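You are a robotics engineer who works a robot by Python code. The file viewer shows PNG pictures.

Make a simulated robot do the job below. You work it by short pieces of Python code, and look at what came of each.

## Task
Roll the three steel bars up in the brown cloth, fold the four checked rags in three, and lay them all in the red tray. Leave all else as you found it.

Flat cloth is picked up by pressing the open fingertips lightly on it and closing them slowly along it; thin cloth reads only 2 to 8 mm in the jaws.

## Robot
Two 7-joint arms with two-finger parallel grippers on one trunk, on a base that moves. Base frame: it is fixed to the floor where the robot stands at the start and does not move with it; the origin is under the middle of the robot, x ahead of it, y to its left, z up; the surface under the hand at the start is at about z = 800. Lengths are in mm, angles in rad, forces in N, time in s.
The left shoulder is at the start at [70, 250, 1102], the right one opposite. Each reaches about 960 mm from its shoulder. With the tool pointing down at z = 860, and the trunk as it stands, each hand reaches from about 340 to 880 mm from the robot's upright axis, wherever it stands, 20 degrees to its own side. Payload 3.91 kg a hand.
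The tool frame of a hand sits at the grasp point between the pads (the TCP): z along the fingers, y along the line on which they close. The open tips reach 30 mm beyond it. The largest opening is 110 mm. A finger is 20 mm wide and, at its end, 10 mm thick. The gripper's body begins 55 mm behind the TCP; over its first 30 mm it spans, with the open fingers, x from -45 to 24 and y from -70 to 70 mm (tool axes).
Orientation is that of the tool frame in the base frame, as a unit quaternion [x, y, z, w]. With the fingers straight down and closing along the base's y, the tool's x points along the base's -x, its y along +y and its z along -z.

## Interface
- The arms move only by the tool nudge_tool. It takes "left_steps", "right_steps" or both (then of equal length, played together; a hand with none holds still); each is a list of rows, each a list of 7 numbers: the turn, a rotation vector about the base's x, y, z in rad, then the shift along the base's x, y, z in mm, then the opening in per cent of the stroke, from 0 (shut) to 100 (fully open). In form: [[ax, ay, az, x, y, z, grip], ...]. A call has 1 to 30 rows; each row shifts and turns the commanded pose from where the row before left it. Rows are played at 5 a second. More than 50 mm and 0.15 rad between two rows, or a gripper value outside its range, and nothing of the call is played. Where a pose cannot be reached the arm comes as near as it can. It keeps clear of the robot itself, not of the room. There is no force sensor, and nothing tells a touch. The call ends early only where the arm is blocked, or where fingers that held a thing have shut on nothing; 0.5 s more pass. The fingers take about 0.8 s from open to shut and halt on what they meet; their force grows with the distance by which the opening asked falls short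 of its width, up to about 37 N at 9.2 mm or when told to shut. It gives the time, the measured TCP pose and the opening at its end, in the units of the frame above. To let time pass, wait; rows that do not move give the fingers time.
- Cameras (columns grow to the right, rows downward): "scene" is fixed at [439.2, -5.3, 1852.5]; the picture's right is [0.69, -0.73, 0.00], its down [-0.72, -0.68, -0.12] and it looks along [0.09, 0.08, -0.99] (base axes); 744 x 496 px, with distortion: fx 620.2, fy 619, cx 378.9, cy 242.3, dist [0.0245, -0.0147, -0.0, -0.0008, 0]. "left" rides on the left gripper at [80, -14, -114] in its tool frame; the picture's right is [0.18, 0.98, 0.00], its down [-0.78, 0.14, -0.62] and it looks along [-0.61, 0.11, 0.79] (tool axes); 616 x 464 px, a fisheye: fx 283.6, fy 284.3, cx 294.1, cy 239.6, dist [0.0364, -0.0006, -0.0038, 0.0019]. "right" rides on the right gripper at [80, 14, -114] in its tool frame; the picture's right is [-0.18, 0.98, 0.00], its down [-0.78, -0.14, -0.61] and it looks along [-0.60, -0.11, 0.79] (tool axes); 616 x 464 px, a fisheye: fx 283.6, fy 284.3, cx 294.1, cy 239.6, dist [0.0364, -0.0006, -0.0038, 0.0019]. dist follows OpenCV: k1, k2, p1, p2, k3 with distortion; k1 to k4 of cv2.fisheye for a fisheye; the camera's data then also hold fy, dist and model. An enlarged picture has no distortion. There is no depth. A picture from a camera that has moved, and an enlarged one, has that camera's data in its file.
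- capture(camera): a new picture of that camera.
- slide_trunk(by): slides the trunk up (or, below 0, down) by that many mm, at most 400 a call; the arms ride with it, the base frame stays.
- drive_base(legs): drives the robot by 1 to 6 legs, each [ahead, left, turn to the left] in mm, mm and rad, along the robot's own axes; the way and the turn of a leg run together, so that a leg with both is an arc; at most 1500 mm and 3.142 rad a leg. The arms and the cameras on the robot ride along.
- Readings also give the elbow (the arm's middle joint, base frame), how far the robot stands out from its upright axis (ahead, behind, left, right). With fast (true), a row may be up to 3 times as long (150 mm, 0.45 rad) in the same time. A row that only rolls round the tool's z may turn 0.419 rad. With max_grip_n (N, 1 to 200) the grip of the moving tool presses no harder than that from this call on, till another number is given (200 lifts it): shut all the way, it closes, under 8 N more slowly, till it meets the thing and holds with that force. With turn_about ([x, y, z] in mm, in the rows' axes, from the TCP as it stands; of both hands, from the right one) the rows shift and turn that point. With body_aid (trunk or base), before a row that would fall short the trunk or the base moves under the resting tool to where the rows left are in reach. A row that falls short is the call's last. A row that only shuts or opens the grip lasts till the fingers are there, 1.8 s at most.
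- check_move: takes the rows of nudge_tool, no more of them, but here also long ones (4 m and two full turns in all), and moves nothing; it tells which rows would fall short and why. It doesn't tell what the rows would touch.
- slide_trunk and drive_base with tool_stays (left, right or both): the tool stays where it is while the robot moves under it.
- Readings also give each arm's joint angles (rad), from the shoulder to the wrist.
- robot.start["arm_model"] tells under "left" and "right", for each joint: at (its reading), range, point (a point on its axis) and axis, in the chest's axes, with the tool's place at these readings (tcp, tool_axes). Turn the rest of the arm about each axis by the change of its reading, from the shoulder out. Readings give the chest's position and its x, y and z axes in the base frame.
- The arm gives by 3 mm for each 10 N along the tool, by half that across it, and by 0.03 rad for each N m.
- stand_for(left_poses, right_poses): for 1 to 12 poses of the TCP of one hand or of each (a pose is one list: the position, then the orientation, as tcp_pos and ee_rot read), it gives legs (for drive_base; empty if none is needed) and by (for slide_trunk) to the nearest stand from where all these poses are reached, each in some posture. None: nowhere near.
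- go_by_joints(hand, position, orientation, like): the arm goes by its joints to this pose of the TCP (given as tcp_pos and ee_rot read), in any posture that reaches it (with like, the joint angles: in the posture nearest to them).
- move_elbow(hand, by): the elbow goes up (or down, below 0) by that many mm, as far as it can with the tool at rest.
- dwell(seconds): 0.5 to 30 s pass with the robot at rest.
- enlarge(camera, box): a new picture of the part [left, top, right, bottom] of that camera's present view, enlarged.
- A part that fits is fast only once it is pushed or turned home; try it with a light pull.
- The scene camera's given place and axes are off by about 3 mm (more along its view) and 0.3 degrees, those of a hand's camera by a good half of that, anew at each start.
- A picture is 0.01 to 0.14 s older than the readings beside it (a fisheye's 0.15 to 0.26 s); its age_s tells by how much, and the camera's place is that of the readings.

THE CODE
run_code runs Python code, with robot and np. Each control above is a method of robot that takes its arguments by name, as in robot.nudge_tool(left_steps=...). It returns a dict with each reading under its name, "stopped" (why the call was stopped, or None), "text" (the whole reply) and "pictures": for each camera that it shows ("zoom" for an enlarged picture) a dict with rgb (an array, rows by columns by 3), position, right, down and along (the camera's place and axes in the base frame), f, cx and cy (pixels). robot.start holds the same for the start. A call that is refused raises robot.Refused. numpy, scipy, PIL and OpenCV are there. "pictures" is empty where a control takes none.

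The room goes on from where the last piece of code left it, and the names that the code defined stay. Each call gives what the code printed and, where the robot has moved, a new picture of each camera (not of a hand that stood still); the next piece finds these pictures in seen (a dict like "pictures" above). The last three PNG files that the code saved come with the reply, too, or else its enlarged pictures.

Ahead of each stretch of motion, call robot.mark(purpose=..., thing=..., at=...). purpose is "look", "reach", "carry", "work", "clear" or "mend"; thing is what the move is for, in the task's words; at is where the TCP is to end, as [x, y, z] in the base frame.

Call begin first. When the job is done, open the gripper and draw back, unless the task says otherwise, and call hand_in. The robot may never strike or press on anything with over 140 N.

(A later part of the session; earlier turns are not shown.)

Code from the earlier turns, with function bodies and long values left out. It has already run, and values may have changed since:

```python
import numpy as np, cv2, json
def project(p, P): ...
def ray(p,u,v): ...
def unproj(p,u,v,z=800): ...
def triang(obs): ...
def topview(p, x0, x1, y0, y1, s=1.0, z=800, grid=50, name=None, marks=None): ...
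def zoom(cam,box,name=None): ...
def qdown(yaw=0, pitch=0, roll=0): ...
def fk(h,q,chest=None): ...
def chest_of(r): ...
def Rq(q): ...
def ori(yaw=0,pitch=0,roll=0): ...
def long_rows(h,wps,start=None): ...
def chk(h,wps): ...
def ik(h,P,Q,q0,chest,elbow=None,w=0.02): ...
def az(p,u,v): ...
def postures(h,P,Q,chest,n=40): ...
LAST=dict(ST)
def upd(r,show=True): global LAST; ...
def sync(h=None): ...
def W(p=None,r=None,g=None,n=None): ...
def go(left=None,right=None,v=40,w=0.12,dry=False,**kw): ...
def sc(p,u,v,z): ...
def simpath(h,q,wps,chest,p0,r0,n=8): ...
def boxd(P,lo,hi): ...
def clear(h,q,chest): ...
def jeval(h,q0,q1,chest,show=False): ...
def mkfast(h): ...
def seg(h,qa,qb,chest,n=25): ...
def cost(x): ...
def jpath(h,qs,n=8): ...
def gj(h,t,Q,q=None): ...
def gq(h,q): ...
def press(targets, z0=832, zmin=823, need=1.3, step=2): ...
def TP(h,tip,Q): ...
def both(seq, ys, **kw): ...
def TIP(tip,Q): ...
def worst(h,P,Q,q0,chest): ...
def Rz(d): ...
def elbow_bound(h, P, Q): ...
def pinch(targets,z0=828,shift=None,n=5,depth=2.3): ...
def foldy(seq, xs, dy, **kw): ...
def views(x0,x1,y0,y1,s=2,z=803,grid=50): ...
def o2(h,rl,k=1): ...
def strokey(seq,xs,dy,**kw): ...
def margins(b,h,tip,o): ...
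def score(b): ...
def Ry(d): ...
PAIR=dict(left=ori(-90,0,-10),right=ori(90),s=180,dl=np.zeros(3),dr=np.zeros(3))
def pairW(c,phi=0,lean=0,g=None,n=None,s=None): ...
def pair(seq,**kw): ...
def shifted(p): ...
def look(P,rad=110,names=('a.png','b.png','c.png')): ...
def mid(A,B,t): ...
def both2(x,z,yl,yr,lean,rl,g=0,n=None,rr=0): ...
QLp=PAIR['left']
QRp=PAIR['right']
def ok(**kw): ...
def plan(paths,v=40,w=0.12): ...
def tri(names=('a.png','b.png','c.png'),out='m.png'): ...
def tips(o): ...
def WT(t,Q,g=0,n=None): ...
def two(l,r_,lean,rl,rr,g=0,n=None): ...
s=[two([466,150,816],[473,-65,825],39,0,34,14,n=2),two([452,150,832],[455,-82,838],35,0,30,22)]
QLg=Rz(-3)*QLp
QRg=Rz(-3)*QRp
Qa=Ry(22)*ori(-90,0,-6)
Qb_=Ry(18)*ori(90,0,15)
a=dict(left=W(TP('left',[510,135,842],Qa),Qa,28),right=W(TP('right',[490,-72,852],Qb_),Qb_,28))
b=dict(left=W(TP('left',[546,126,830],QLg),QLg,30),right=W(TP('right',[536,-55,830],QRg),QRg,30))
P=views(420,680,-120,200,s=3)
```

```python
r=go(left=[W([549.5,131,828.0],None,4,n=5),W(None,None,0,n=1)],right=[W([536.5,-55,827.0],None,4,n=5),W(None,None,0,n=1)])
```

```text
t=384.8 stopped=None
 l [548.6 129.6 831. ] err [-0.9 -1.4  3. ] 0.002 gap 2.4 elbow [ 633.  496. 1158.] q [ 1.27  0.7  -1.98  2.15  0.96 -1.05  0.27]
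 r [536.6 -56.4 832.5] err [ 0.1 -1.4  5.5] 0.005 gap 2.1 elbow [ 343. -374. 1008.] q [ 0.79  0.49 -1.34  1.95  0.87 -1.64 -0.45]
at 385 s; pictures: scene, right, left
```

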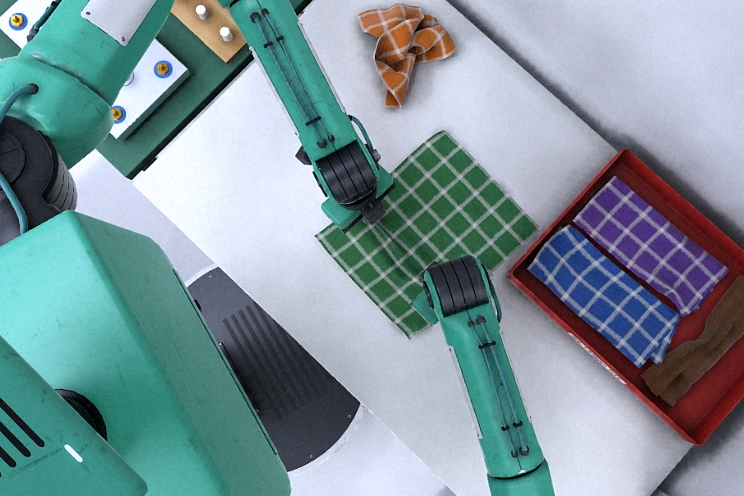

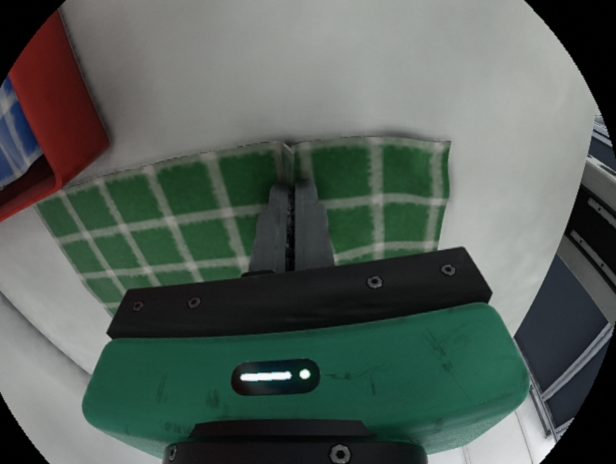

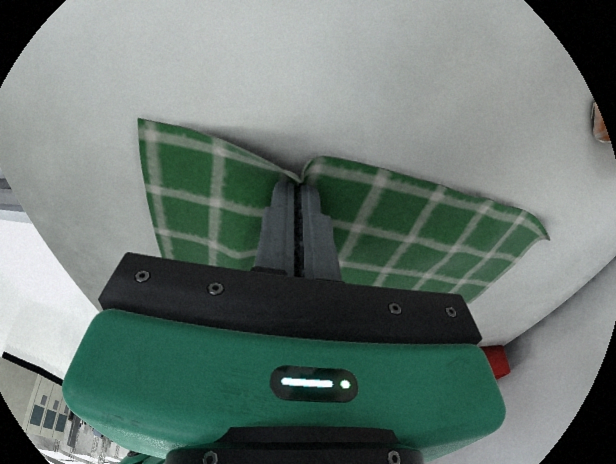

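```python
PAIR['s']=181; PAIR['dr']=np.array([0,0,-2.3])
xe=790; yc=-251
carry=[pairW([566,36,880],-3,0,0),pairW([630,36,1035],-1,5,0),pairW([688,-15,1085],0,9,0),pairW([760,-175,1085],0,13,0),pairW([xe,yc,1052],0,15,0)]
robot.mark(purpose='carry',thing='green checked rag',at=[xe-8,yc-90,1081])
r=pair(carry,v=35)
Z=look([xe,yc,900],rad=190)
```

```text
t=389.2 stopped=None
 l [ 781.  -156.8 1080.2] err [-1.4 -1.5  0.7] 0.004 gap 2.1 elbow [ 663.  242. 1296.] q [ 1.67  0.07 -1.71  1.25  1.46 -1.28 -0.1 ]
 r [ 781.7 -344.3 1083. ] err [-0.5 -2.8  3.1] 0.005 gap 2.1 elbow [ 381. -452. 1202.] q [ 1.37  0.68 -1.21  1.36  1.28 -1.52 -1.22]
at 390 s; pictures: scene, right, left, a.png, b.png, c.png
```

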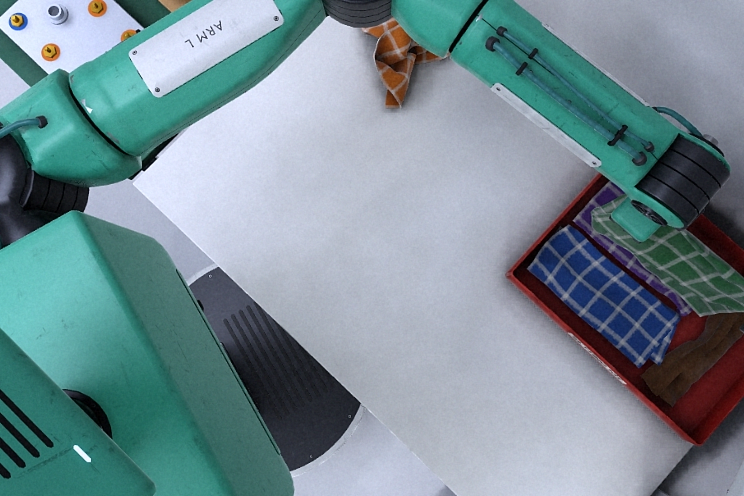

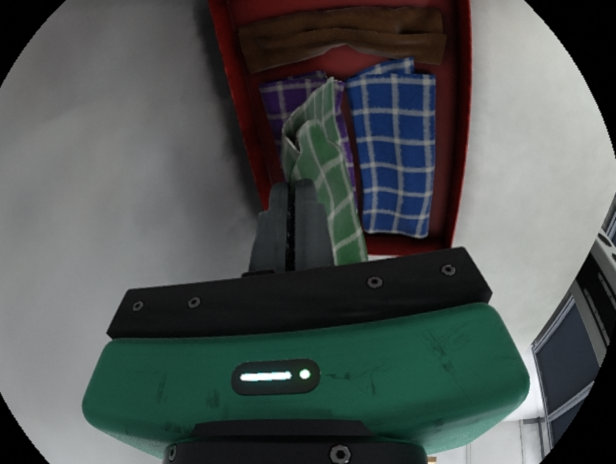

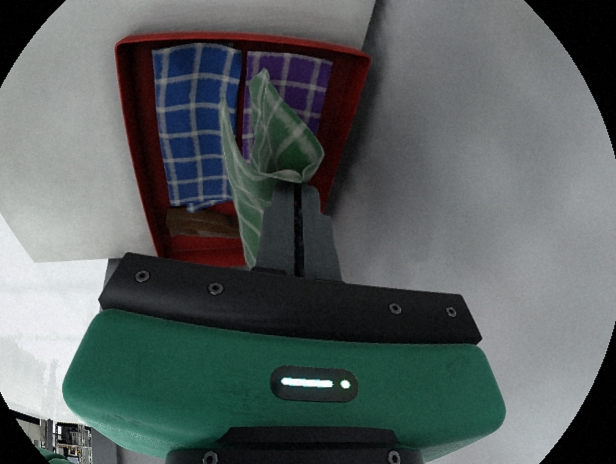

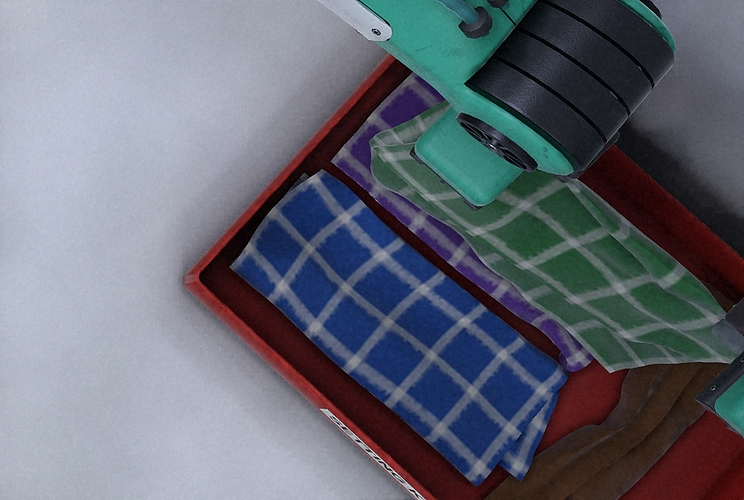

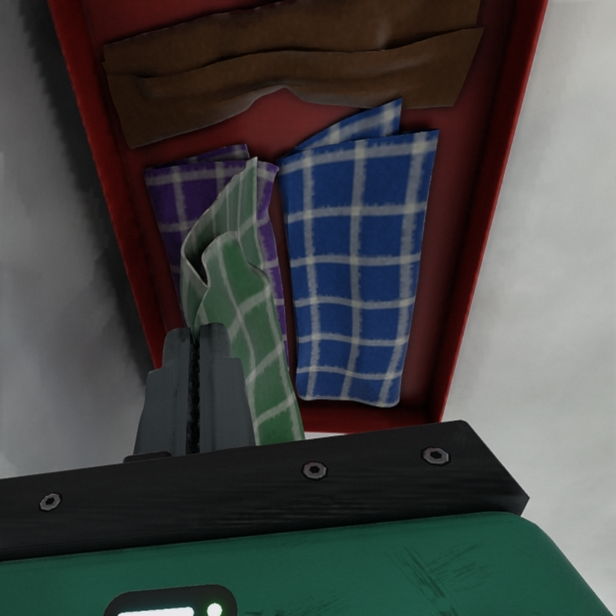

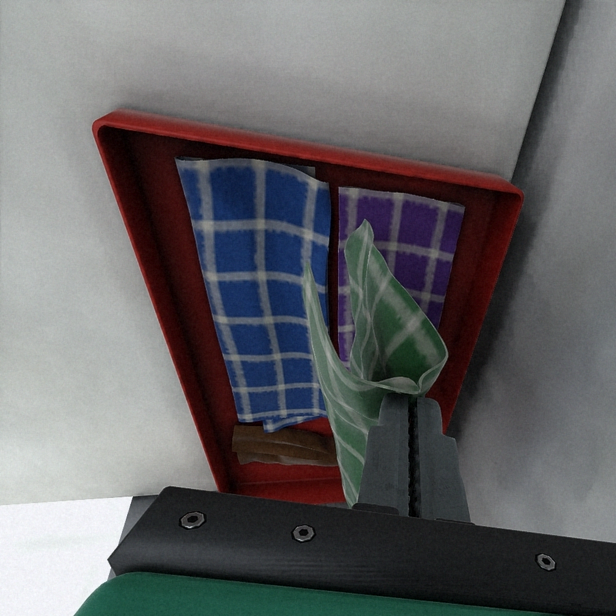

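```python
S,Rr_,Lz=Z['scene'],Z['right'],Z['left']
print('botR',triang([(S,610,372),(Rr_,256,157)]))
print('botL',triang([(S,372,140),(Lz,362,220)]))
def at_dist(p,u,v,c,d):
    o=np.array(p['position']); dr=unproj(p,u,v,800)-o; dr/=np.linalg.norm(dr)
    b=dr@(o-c); q=b*b-((o-c)@(o-c)-d*d)
    return [ (o+dr*(-b+s*np.sqrt(max(q,0)))).round() for s in(1,-1)]
tl=np.array(LAST['left_tcp_pos'])+Rq(LAST['left_ee_rot']).apply([0,0,30]); tr=np.array(LAST['right_tcp_pos'])+Rq(LAST['right_ee_rot']).apply([0,0,30])
print(tl,tr)
print('flapL',at_dist(Lz,305,262,tl,97)); print('flapR',at_dist(Rr_,236,232,tr,97))
gs=shifted(zoom('scene',[580,170,744,330],'a.png'))
gl=zoom('left',[200,55,340,195],'b.png'); gr=zoom('right',[260,65,400,205],'c.png')
```

```text
botR (array([ 792.66920398, -382.68566848,  835.43200953]), [array([ 0.6, -1.5]), array([ 1.3, -0.9])])
botL (array([ 791.73839121, -138.79506678,  867.04519592]), [array([1.5, 0. ]), array([-0.7, -1.5])])
[ 788.57605191 -161.91274119 1051.6261778 ] [ 789.35964089 -344.2048999  1053.9944685 ]
flapL [array([ 748., -135.,  968.]), array([ 744.,  -88., 1095.])]
flapR [array([ 789., -364.,  959.]), array([ 754., -407., 1119.])]
at 390 s; pictures: a.png, b.png, c.png
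```

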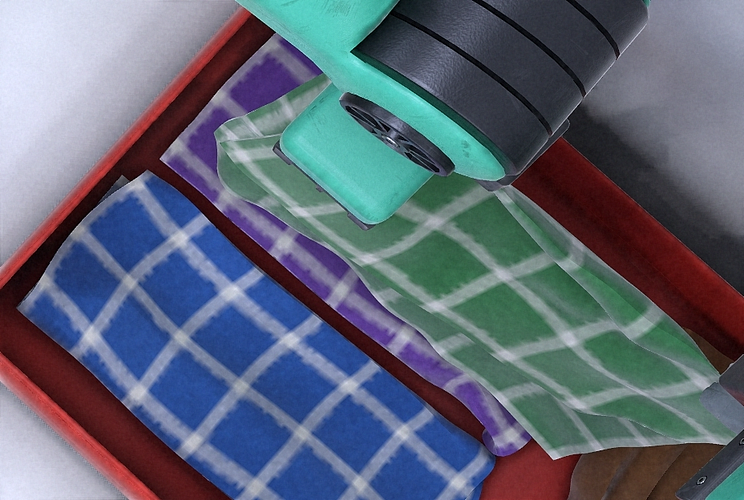

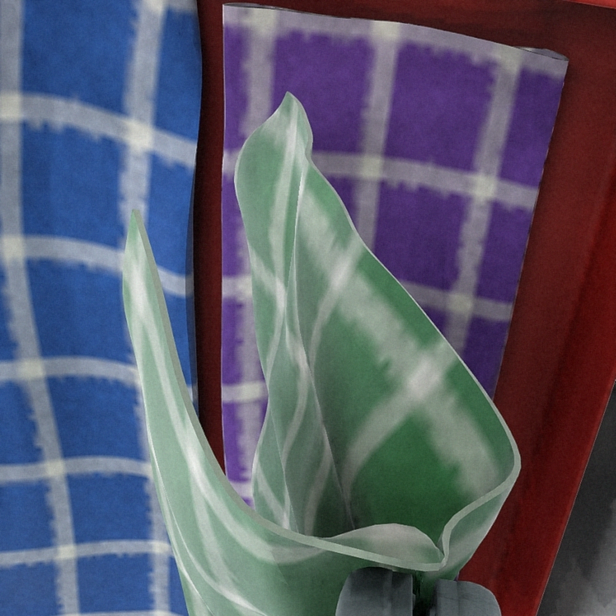

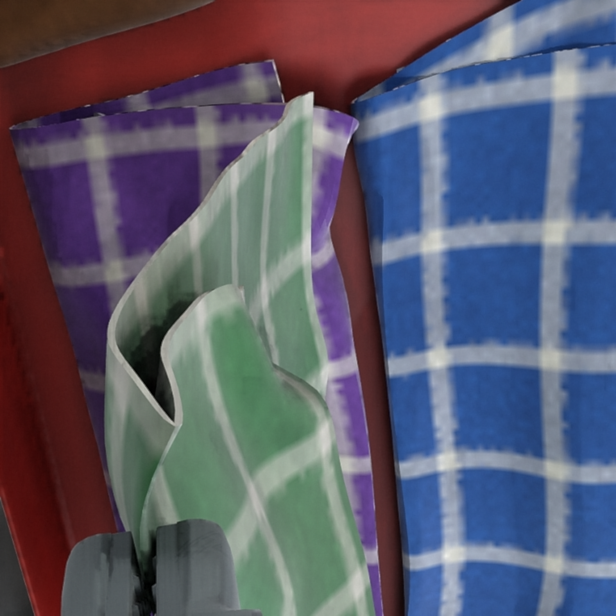

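```python
yc=-250
fold=[pairW([791,yc,1028],0,16,0),pairW([818,yc,1007],0,19,0),pairW([860,yc,965],-2,25,0),pairW([902,yc,925],-7,33,0),pairW([904,yc,905],-7,35,0),pairW([854,yc,865],-4,31,0),pairW([803,yc,830],0,28,0)]
robot.mark(purpose='work',thing='green checked rag',at=[789,yc-90,857])
r=pair(fold,v=22)
Z=look([845,yc,820],rad=170)
topview(Z['scene'],740,940,-420,-100,3,z=818,grid=20,name='a.png')
z2=zoom('right',[160,85,340,215],'b.png'); z3=zoom('left',[240,110,440,260],'c.png')
```

```text
t=395.1 stopped=None
 l [ 787.7 -155.6  856.1] err [-1.4 -1.3  1. ] 0.003 gap 2.1 elbow [ 648.  214. 1176.] q [ 1.38 -0.01 -1.95  1.16  0.98 -0.99  0.15]
 r [ 788.8 -343.8  858.3] err [-0.1 -3.3  2.9] 0.009 gap 2.1 elbow [ 345. -441. 1098.] q [ 1.03  0.68 -1.28  1.31  1.   -0.95 -1.18]
at 395 s; pictures: scene, right, left, a.png, b.png, c.png
```

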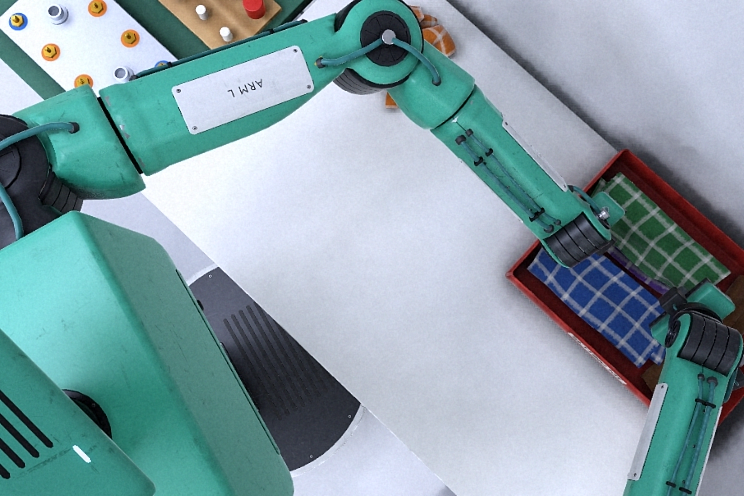

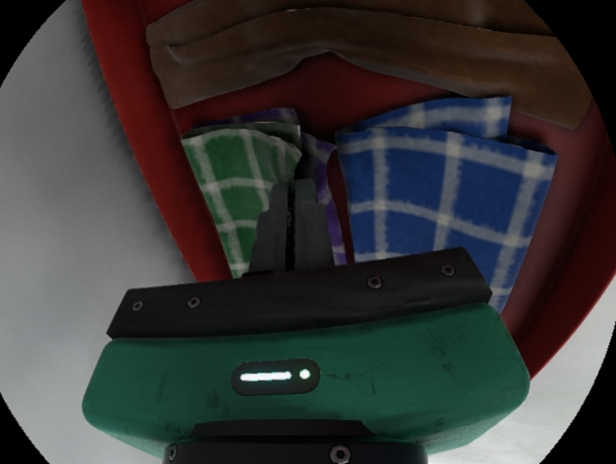

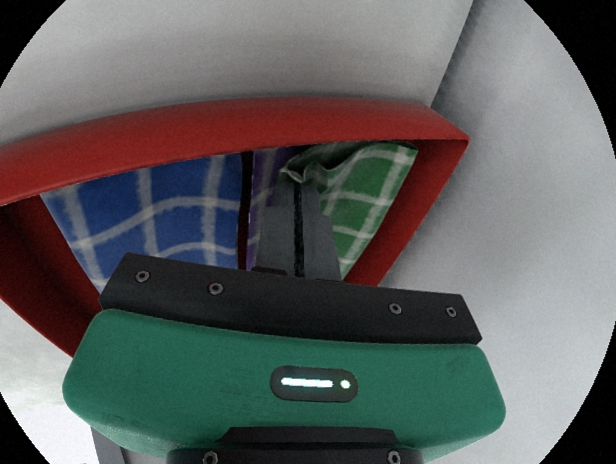

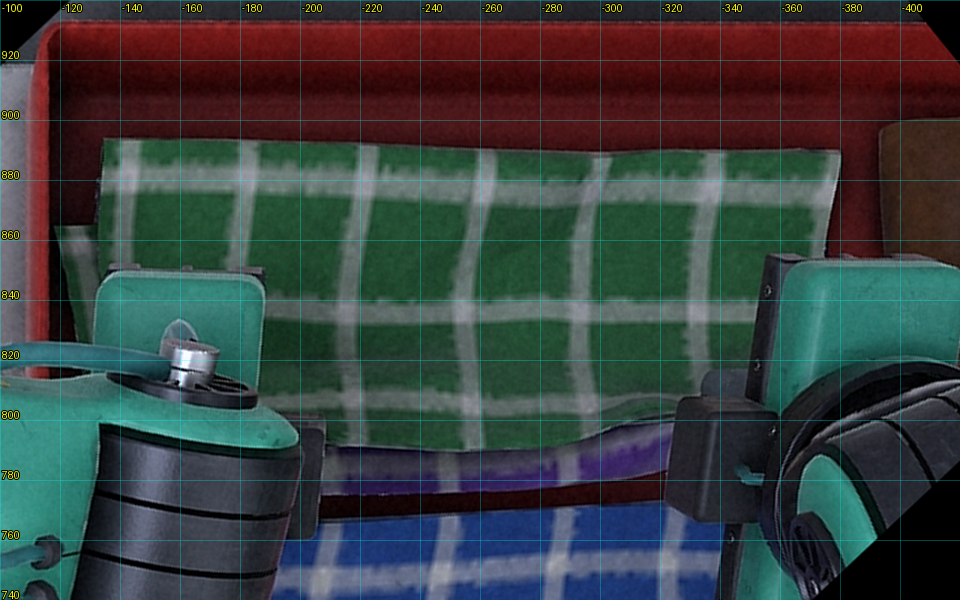

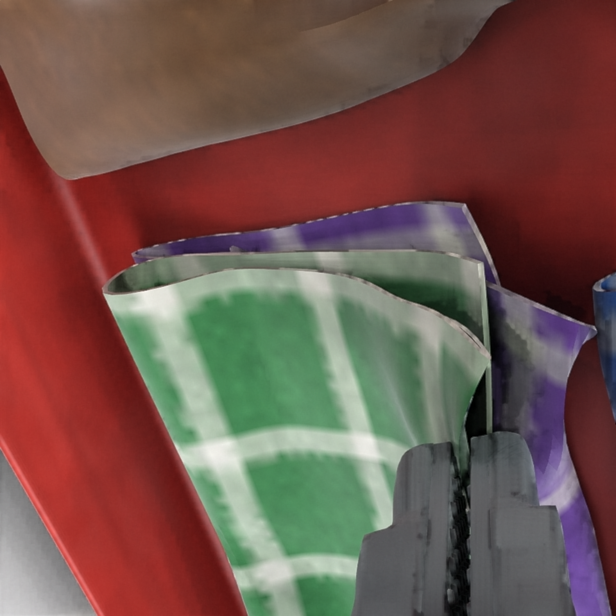

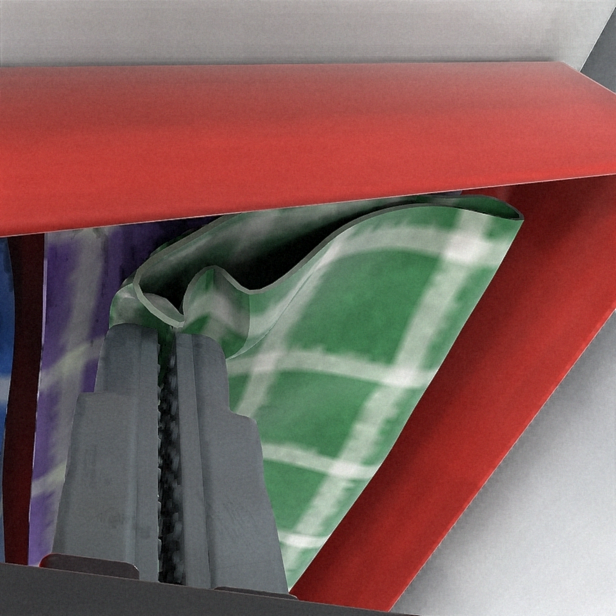

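```python
yc=-253
pair([pairW([793,yc,826],0,31,0,n=2)])
robot.mark(purpose='clear',thing='green checked rag',at=[750,-343,935])
pair([pairW([793,yc,826],0,31,14,n=2),pairW([783,yc,846],0,29,22,n=2),pairW([762,yc,905],0,20,24,n=2)])
Z=look([845,yc,820],rad=170)
topview(Z['scene'],740,940,-420,-100,3,z=818,grid=20,name='a.png')
```

```text
t=396.0 stopped=None
 l [ 776.6 -158.   851.2] err [-1.2 -0.7  0.9] 0.004 gap 2.1 elbow [ 646.  209. 1178.] q [ 1.39 -0.02 -2.    1.19  0.9  -0.99  0.24]
 r [ 777.2 -346.5  853.8] err [-0.3 -3.   3.2] 0.006 gap 2.1 elbow [ 328. -449. 1094.] q [ 1.    0.71 -1.27  1.36  0.95 -0.89 -1.14]
t=398.2 stopped=None
 l [ 750.7 -159.5  932.6] err [-1.2 -2.2  0.8] 0.007 gap 22.2 elbow [ 660.  229. 1223.] q [ 1.5   0.04 -1.86  1.31  1.19 -1.11  0.1 ]
 r [ 751.1 -347.4  935.4] err [-0.6 -3.9  3.3] 0.006 gap 22.2 elbow [ 333. -466. 1135.] q [ 1.13  0.76 -1.25  1.47  1.13 -1.22 -1.16]
at 398 s; pictures: scene, right, left, b.png, c.png, a.png
```

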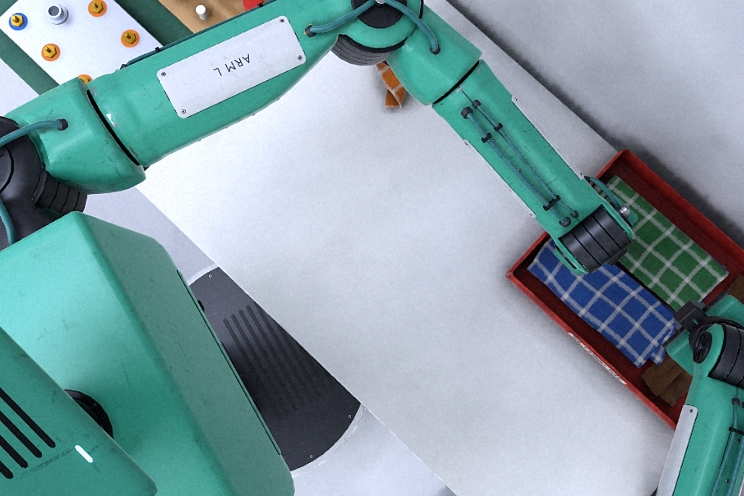

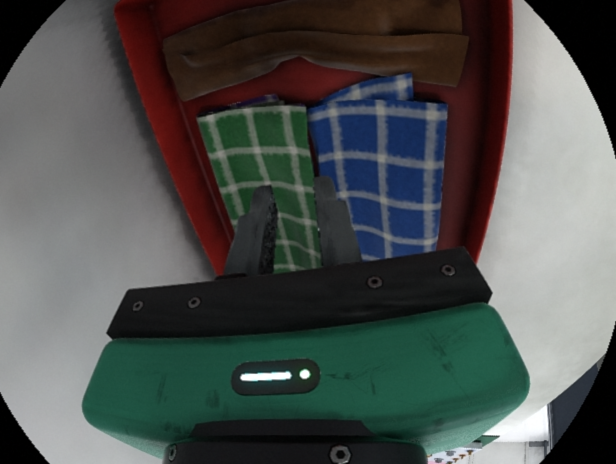

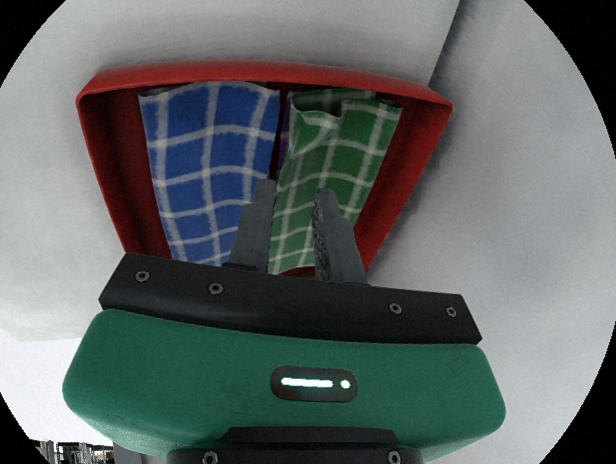

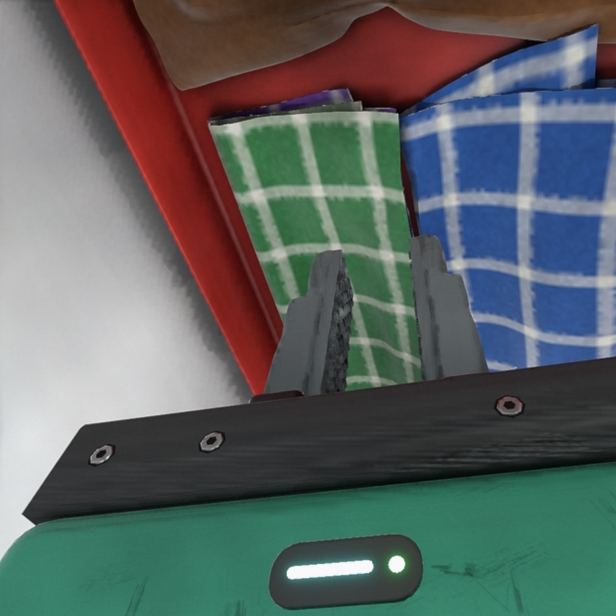

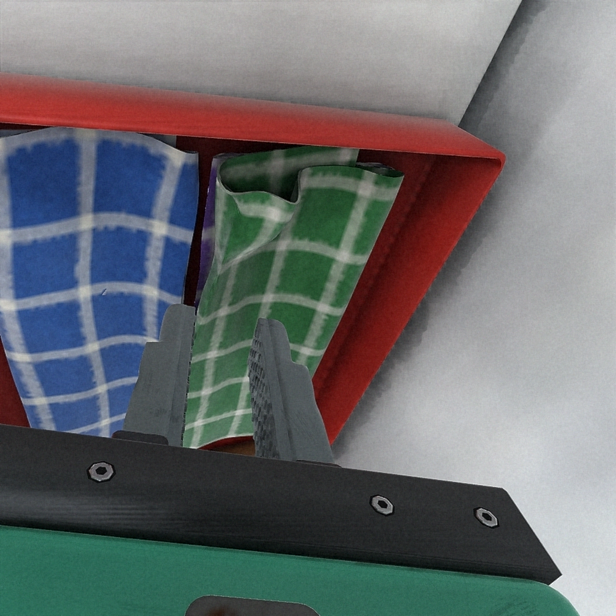

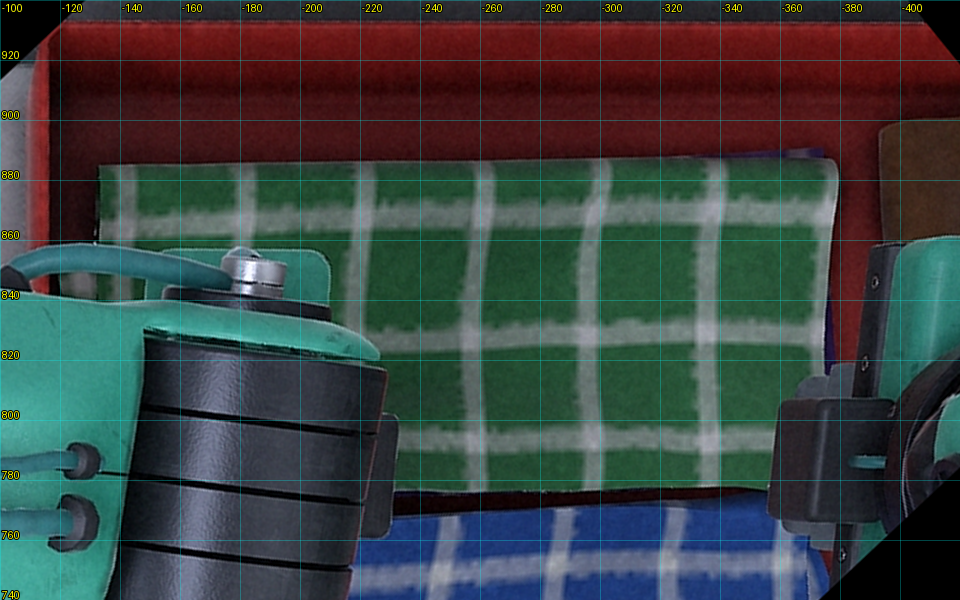

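```python
ps=shifted(P['scene'])
topview(ps,690,920,190,420,4,z=815,grid=20,name='a.png')
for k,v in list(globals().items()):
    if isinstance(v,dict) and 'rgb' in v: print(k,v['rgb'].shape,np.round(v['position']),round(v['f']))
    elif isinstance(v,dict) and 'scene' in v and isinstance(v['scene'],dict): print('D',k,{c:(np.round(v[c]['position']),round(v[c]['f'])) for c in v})
```

```text
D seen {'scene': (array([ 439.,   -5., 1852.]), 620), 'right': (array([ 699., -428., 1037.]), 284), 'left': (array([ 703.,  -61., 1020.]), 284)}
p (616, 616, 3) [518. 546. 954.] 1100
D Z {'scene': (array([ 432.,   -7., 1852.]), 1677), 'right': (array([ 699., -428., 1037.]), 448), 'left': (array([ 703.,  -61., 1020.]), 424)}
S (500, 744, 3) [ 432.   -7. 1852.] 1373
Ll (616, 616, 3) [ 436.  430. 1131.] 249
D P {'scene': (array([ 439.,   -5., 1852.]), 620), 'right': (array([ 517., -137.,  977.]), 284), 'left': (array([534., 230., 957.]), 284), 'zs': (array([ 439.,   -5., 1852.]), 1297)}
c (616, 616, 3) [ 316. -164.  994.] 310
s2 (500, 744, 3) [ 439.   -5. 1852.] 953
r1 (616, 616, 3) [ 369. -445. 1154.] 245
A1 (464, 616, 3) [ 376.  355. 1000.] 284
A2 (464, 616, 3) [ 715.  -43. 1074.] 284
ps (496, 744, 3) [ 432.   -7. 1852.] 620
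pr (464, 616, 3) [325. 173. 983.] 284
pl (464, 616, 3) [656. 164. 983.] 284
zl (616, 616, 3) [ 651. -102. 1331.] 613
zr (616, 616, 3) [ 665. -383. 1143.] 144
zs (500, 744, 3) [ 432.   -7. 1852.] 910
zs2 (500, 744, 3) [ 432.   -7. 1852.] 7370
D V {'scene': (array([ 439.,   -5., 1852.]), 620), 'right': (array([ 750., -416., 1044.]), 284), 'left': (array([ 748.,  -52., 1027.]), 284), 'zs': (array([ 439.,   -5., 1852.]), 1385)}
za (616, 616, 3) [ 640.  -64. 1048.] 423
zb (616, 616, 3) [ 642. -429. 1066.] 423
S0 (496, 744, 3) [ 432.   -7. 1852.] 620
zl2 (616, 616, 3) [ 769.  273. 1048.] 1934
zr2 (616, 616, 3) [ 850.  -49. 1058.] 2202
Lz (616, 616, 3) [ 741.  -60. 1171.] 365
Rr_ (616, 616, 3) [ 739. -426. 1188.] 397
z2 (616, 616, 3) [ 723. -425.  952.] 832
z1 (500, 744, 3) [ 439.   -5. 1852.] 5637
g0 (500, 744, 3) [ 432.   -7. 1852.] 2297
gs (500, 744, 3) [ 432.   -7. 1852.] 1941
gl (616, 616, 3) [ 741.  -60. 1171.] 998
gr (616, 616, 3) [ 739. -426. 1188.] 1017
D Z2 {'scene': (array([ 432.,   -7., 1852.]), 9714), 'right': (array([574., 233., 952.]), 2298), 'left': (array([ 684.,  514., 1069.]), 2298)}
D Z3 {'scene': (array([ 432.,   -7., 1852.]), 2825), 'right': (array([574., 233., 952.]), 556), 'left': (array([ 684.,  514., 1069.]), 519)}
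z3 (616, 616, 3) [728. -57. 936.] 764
at 398 s; pictures: a.png
```

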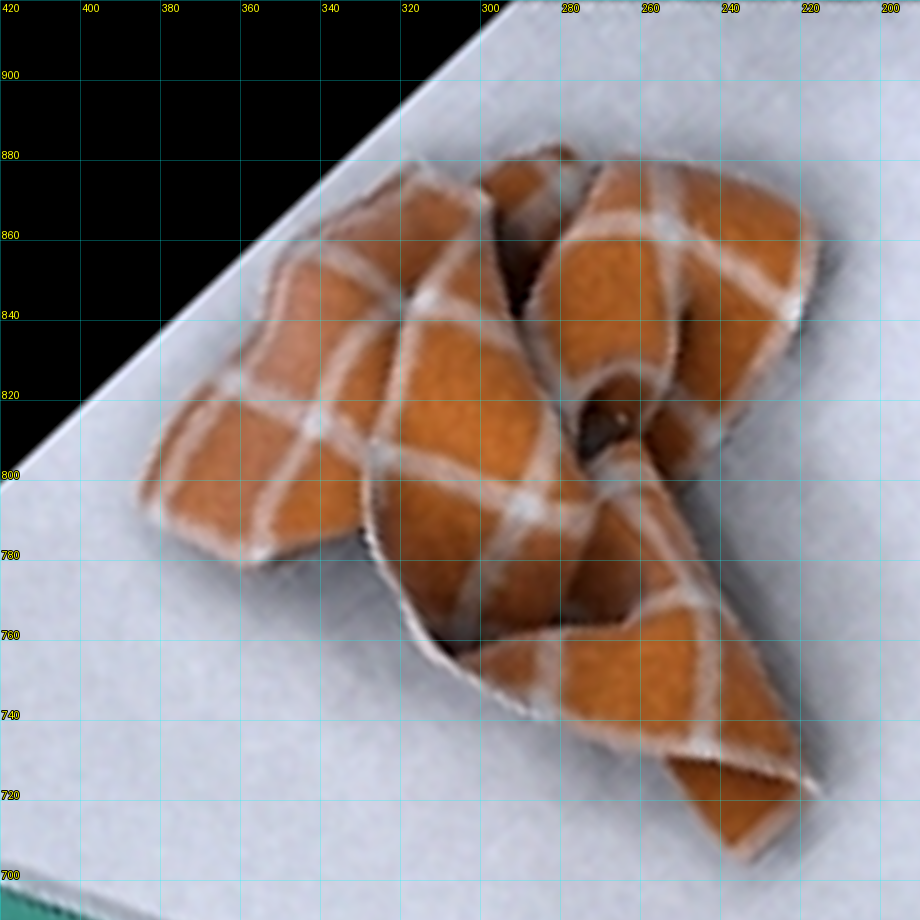

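```python
Ql=Ry(8)*ori(-90,0,-10); Qr=Rz(-35)*ori(90,0,40)
L=[WT([775,0,965],Ry(14)*QLp,30),WT([795,220,975],Ql,30),WT([805,355,950],Ql,30)]
Rr=[WT([720,-280,945],Ry(15)*ori(90),30),WT([660,-80,945],mid(ori(90),Qr,.5),30),WT([645,140,880],Qr,30)]
robot.mark(purpose='reach',thing='orange checked rag',at=[690,215,840])
r=go(left=L,right=Rr,v=45)
Z=look([795,295,820],rad=130)
```

```text
t=402.3 stopped=None
 l [799.8 359.9 980. ] err [-1.1 -0.3  0.7] 0.007 gap 30.3 elbow [ 527.  656. 1262.] q [ 1.63  1.22 -1.88  1.82  1.53 -1.1  -0.71]
 r [633.8 121.4 905.6] err [-0.1 -2.8  2.6] 0.006 gap 28.2 elbow [ 385. -300.  987.] q [ 0.79  0.27 -1.28  1.86  0.74 -1.09  0.17]
at 402 s; pictures: scene, right, left, a.png, b.png, c.png
```

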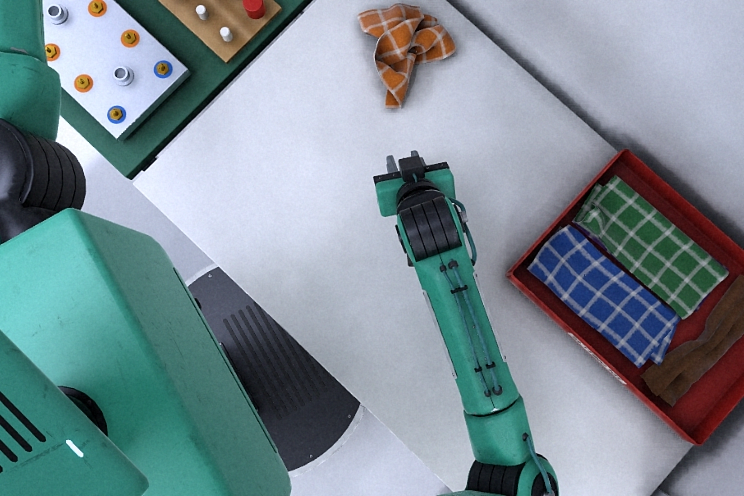

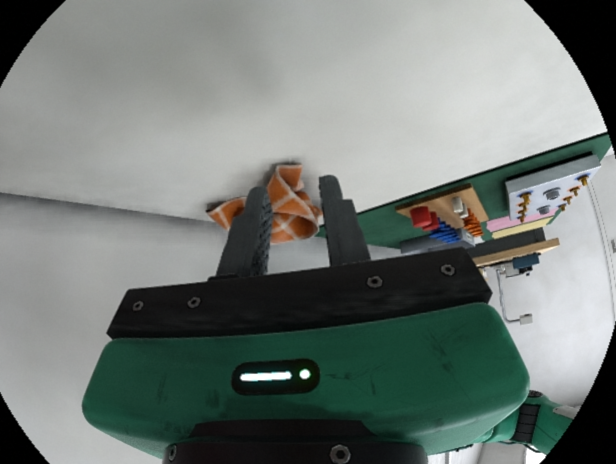

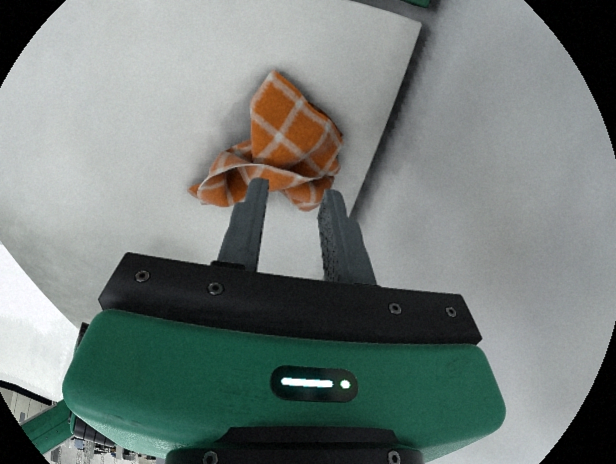

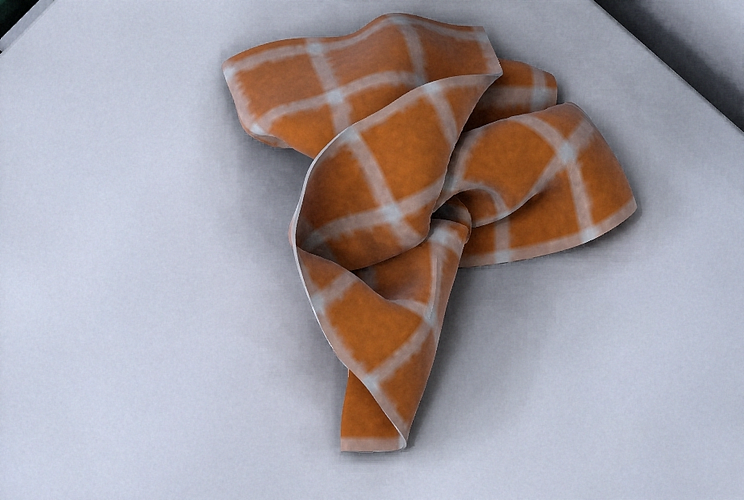

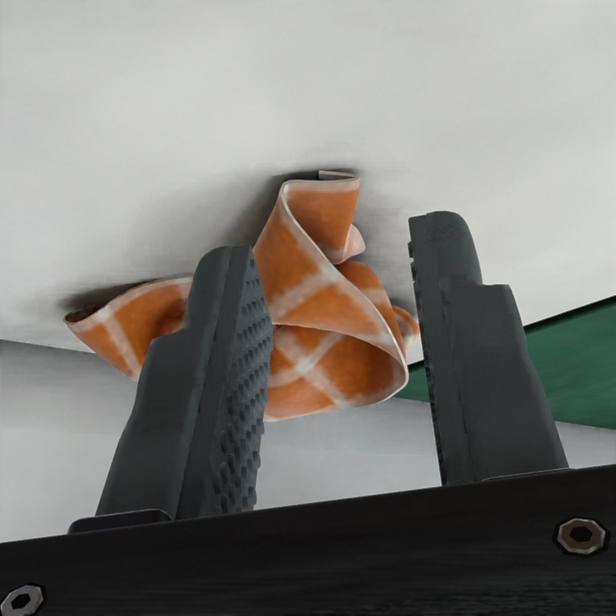

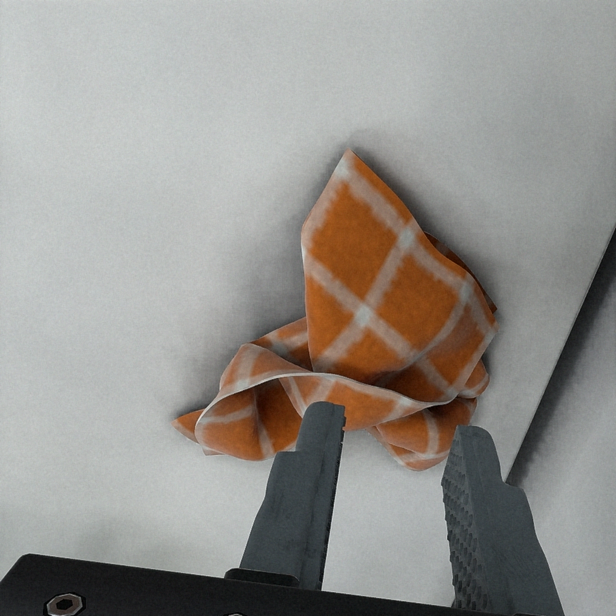

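```python
os_=shifted(zoom('scene',[345,0,470,115],'a.png'))
ol=zoom('left',[180,60,355,225],'b.png')
or_=zoom('right',[255,150,335,245],'c.png')
```

```text
at 402 s; pictures: a.png, b.png, c.png
```

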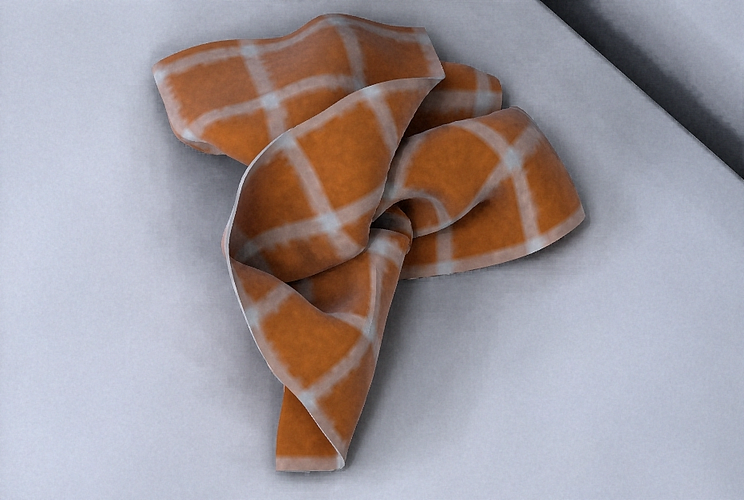

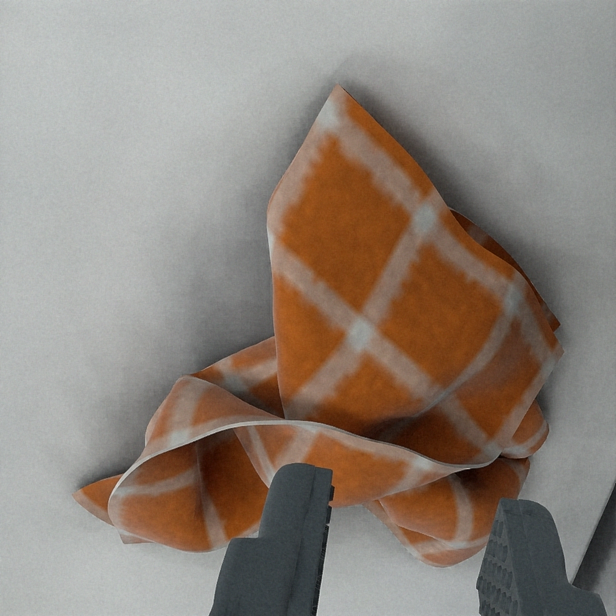

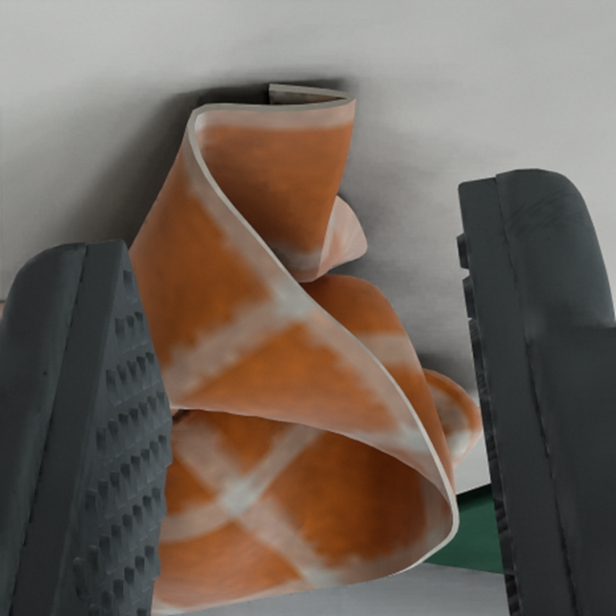

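```python
for n,(a,b) in {'D1':((425,28),(563,350)),'foldL':((443,78),(500,457)),'x44':((345,28),(515,292)),'x84':((250,48),(425,217)),'F':((154,64),(339,85)),'c':((270,102),(360,337)),'e244':((370,86),(425,462)),'e204':((286,133),(318,425)),'c2':((358,82),(445,400))}.items():
    t=triang([(os_,*a),(ol,*b)]); print(n,t[0].round(1),t[1])
print(unproj(ol,560,328,802))
os2=shifted(zoom('scene',[385,0,440,40],'a.png'))
ol2=zoom('left',[300,105,360,175],'b.png')
```

```text
D1 [882.4 318.3 805.7] [array([-2.5,  2.7]), array([3.8, 1.4])]
foldL [860.6 290.3 833.5] [array([-1.6,  1.5]), array([2.2, 0.9])]
x44 [857.1 339.9 812.7] [array([-2.7,  2.6]), array([4.2, 1.8])]
x84 [822.5 360.7 817.5] [array([-3.5,  2.4]), array([5. , 2.8])]
F [794.2 387.9 808.4] [array([-3.9,  1.8]), array([5.4, 4.1])]
c [804.6 332.1 838.2] [array([-1.8,  1.1]), array([2.4, 1.3])]
e244 [828.6 302.  856.7] [array([-2.4,  2.1]), array([3.5, 1.5])]
e204 [792.9 312.6 857. ] [array([-1.4,  0.8]), array([1.8, 1. ])]
c2 [835.1 312.8 836.7] [array([-1.4,  1.1]), array([1.9, 0.9])]
[878.5645154  324.72693483 802.        ]
at 402 s; pictures: a.png, b.png
```

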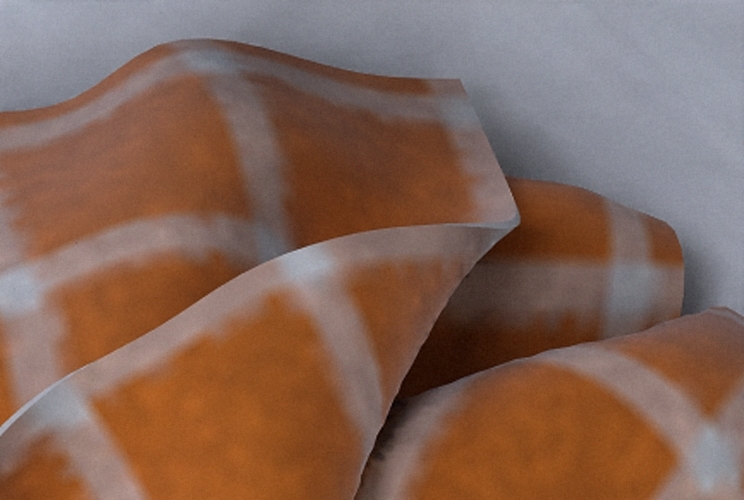

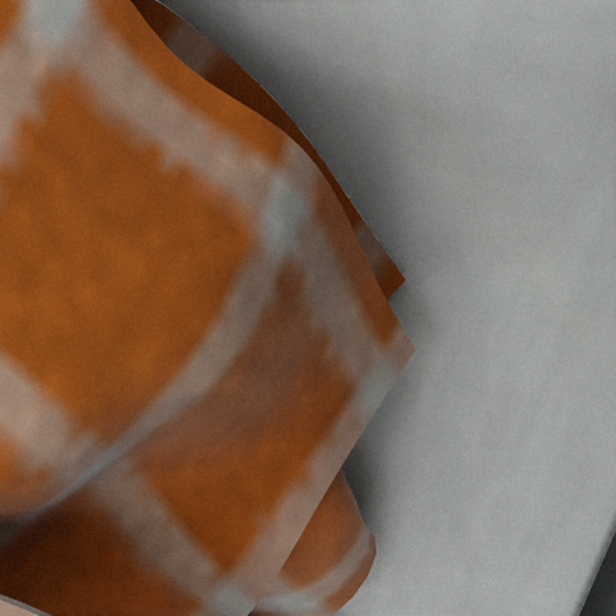

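```python
os3=shifted(zoom('scene',[370,70,425,118],'a.png'))
for n,(a,b) in {'fold1':((276,471),(355,101)),'fold2':((345,466),(190,112)),'e84':((305,402),(300,292)),'e124':((250,318),(425,432)),'C1':((308,473),(270,86))}.items():
    t=triang([(os_,*a),(or_,*b)]); print(n,t[0].round(1),t[1])
topview(os3,690,790,195,295,7,z=808,grid=10,name='b.png')
```

```text
fold1 [707.8 234.1 803.6] [array([ 4.5, -1.2]), array([11. , -2.9])]
fold2 [728.2 215.7 802.3] [array([ 3.6, -0.6]), array([ 8.8, -1.8])]
e84 [729.3 239.3 828.4] [array([ 4.1, -0.9]), array([ 9.4, -2.1])]
e124 [733.4 273.6 847.4] [array([ 2.6, -0.8]), array([ 5.5, -1.4])]
C1 [717.2 224.8 799.5] [array([ 5.3, -1.1]), array([12.9, -2.9])]
at 402 s; pictures: a.png, b.png
```

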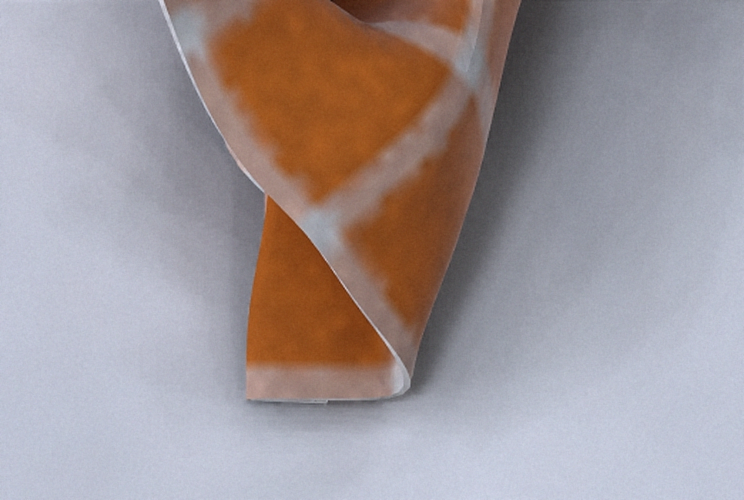

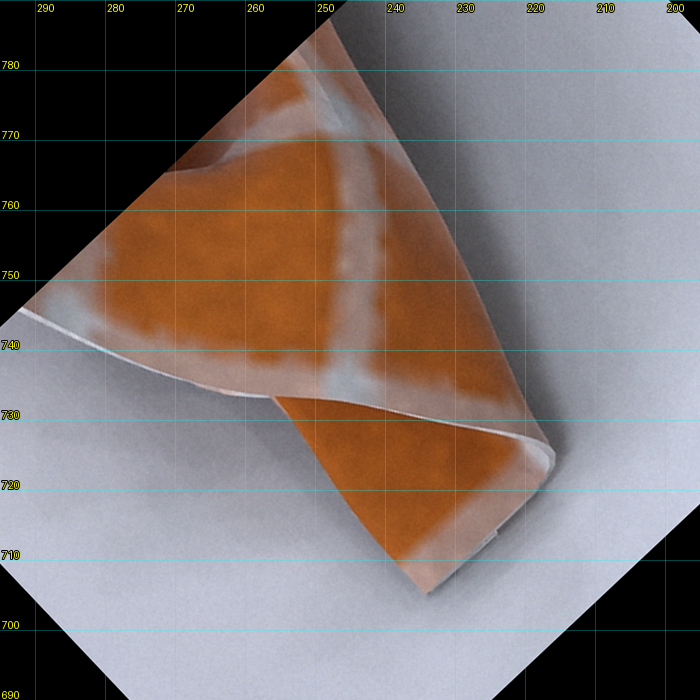

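```python
QO=Rz(-63)*ori(90,0,48); f=np.array([0.891,0.454,0]); tO=np.array([732.,224.5,814.])
print(ok(right=[W(TP('right',tO-f*28+[0,0,4],QO),QO,22),W(TP('right',tO,QO),QO,22)],v=30))
robot.mark(purpose='reach',thing='orange checked rag',at=list(map(float,TP('right',tO,QO))))
r=go(right=[W(TP('right',tO-f*30+[0,0,3],QO),QO,22)],v=30)
Z=look([720,222,812],rad=45)
```

```text
rows 6 check: every row is in reach
t=403.8 stopped=None
 l [799.8 359.4 980.1] err [-1.1 -0.8  0.8] 0.007 gap 30.3 elbow [ 528.  655. 1262.] q [ 1.63  1.22 -1.88  1.82  1.53 -1.1  -0.7 ]
 r [685.2 197.5 841.8] err [-0.2 -3.3  3.5] 0.009 gap 22.2 elbow [ 353. -175.  922.] q [ 0.55 -0.01 -1.24  1.57  0.07 -1.03  0.63]
at 404 s; pictures: scene, right, a.png, b.png, c.png
```

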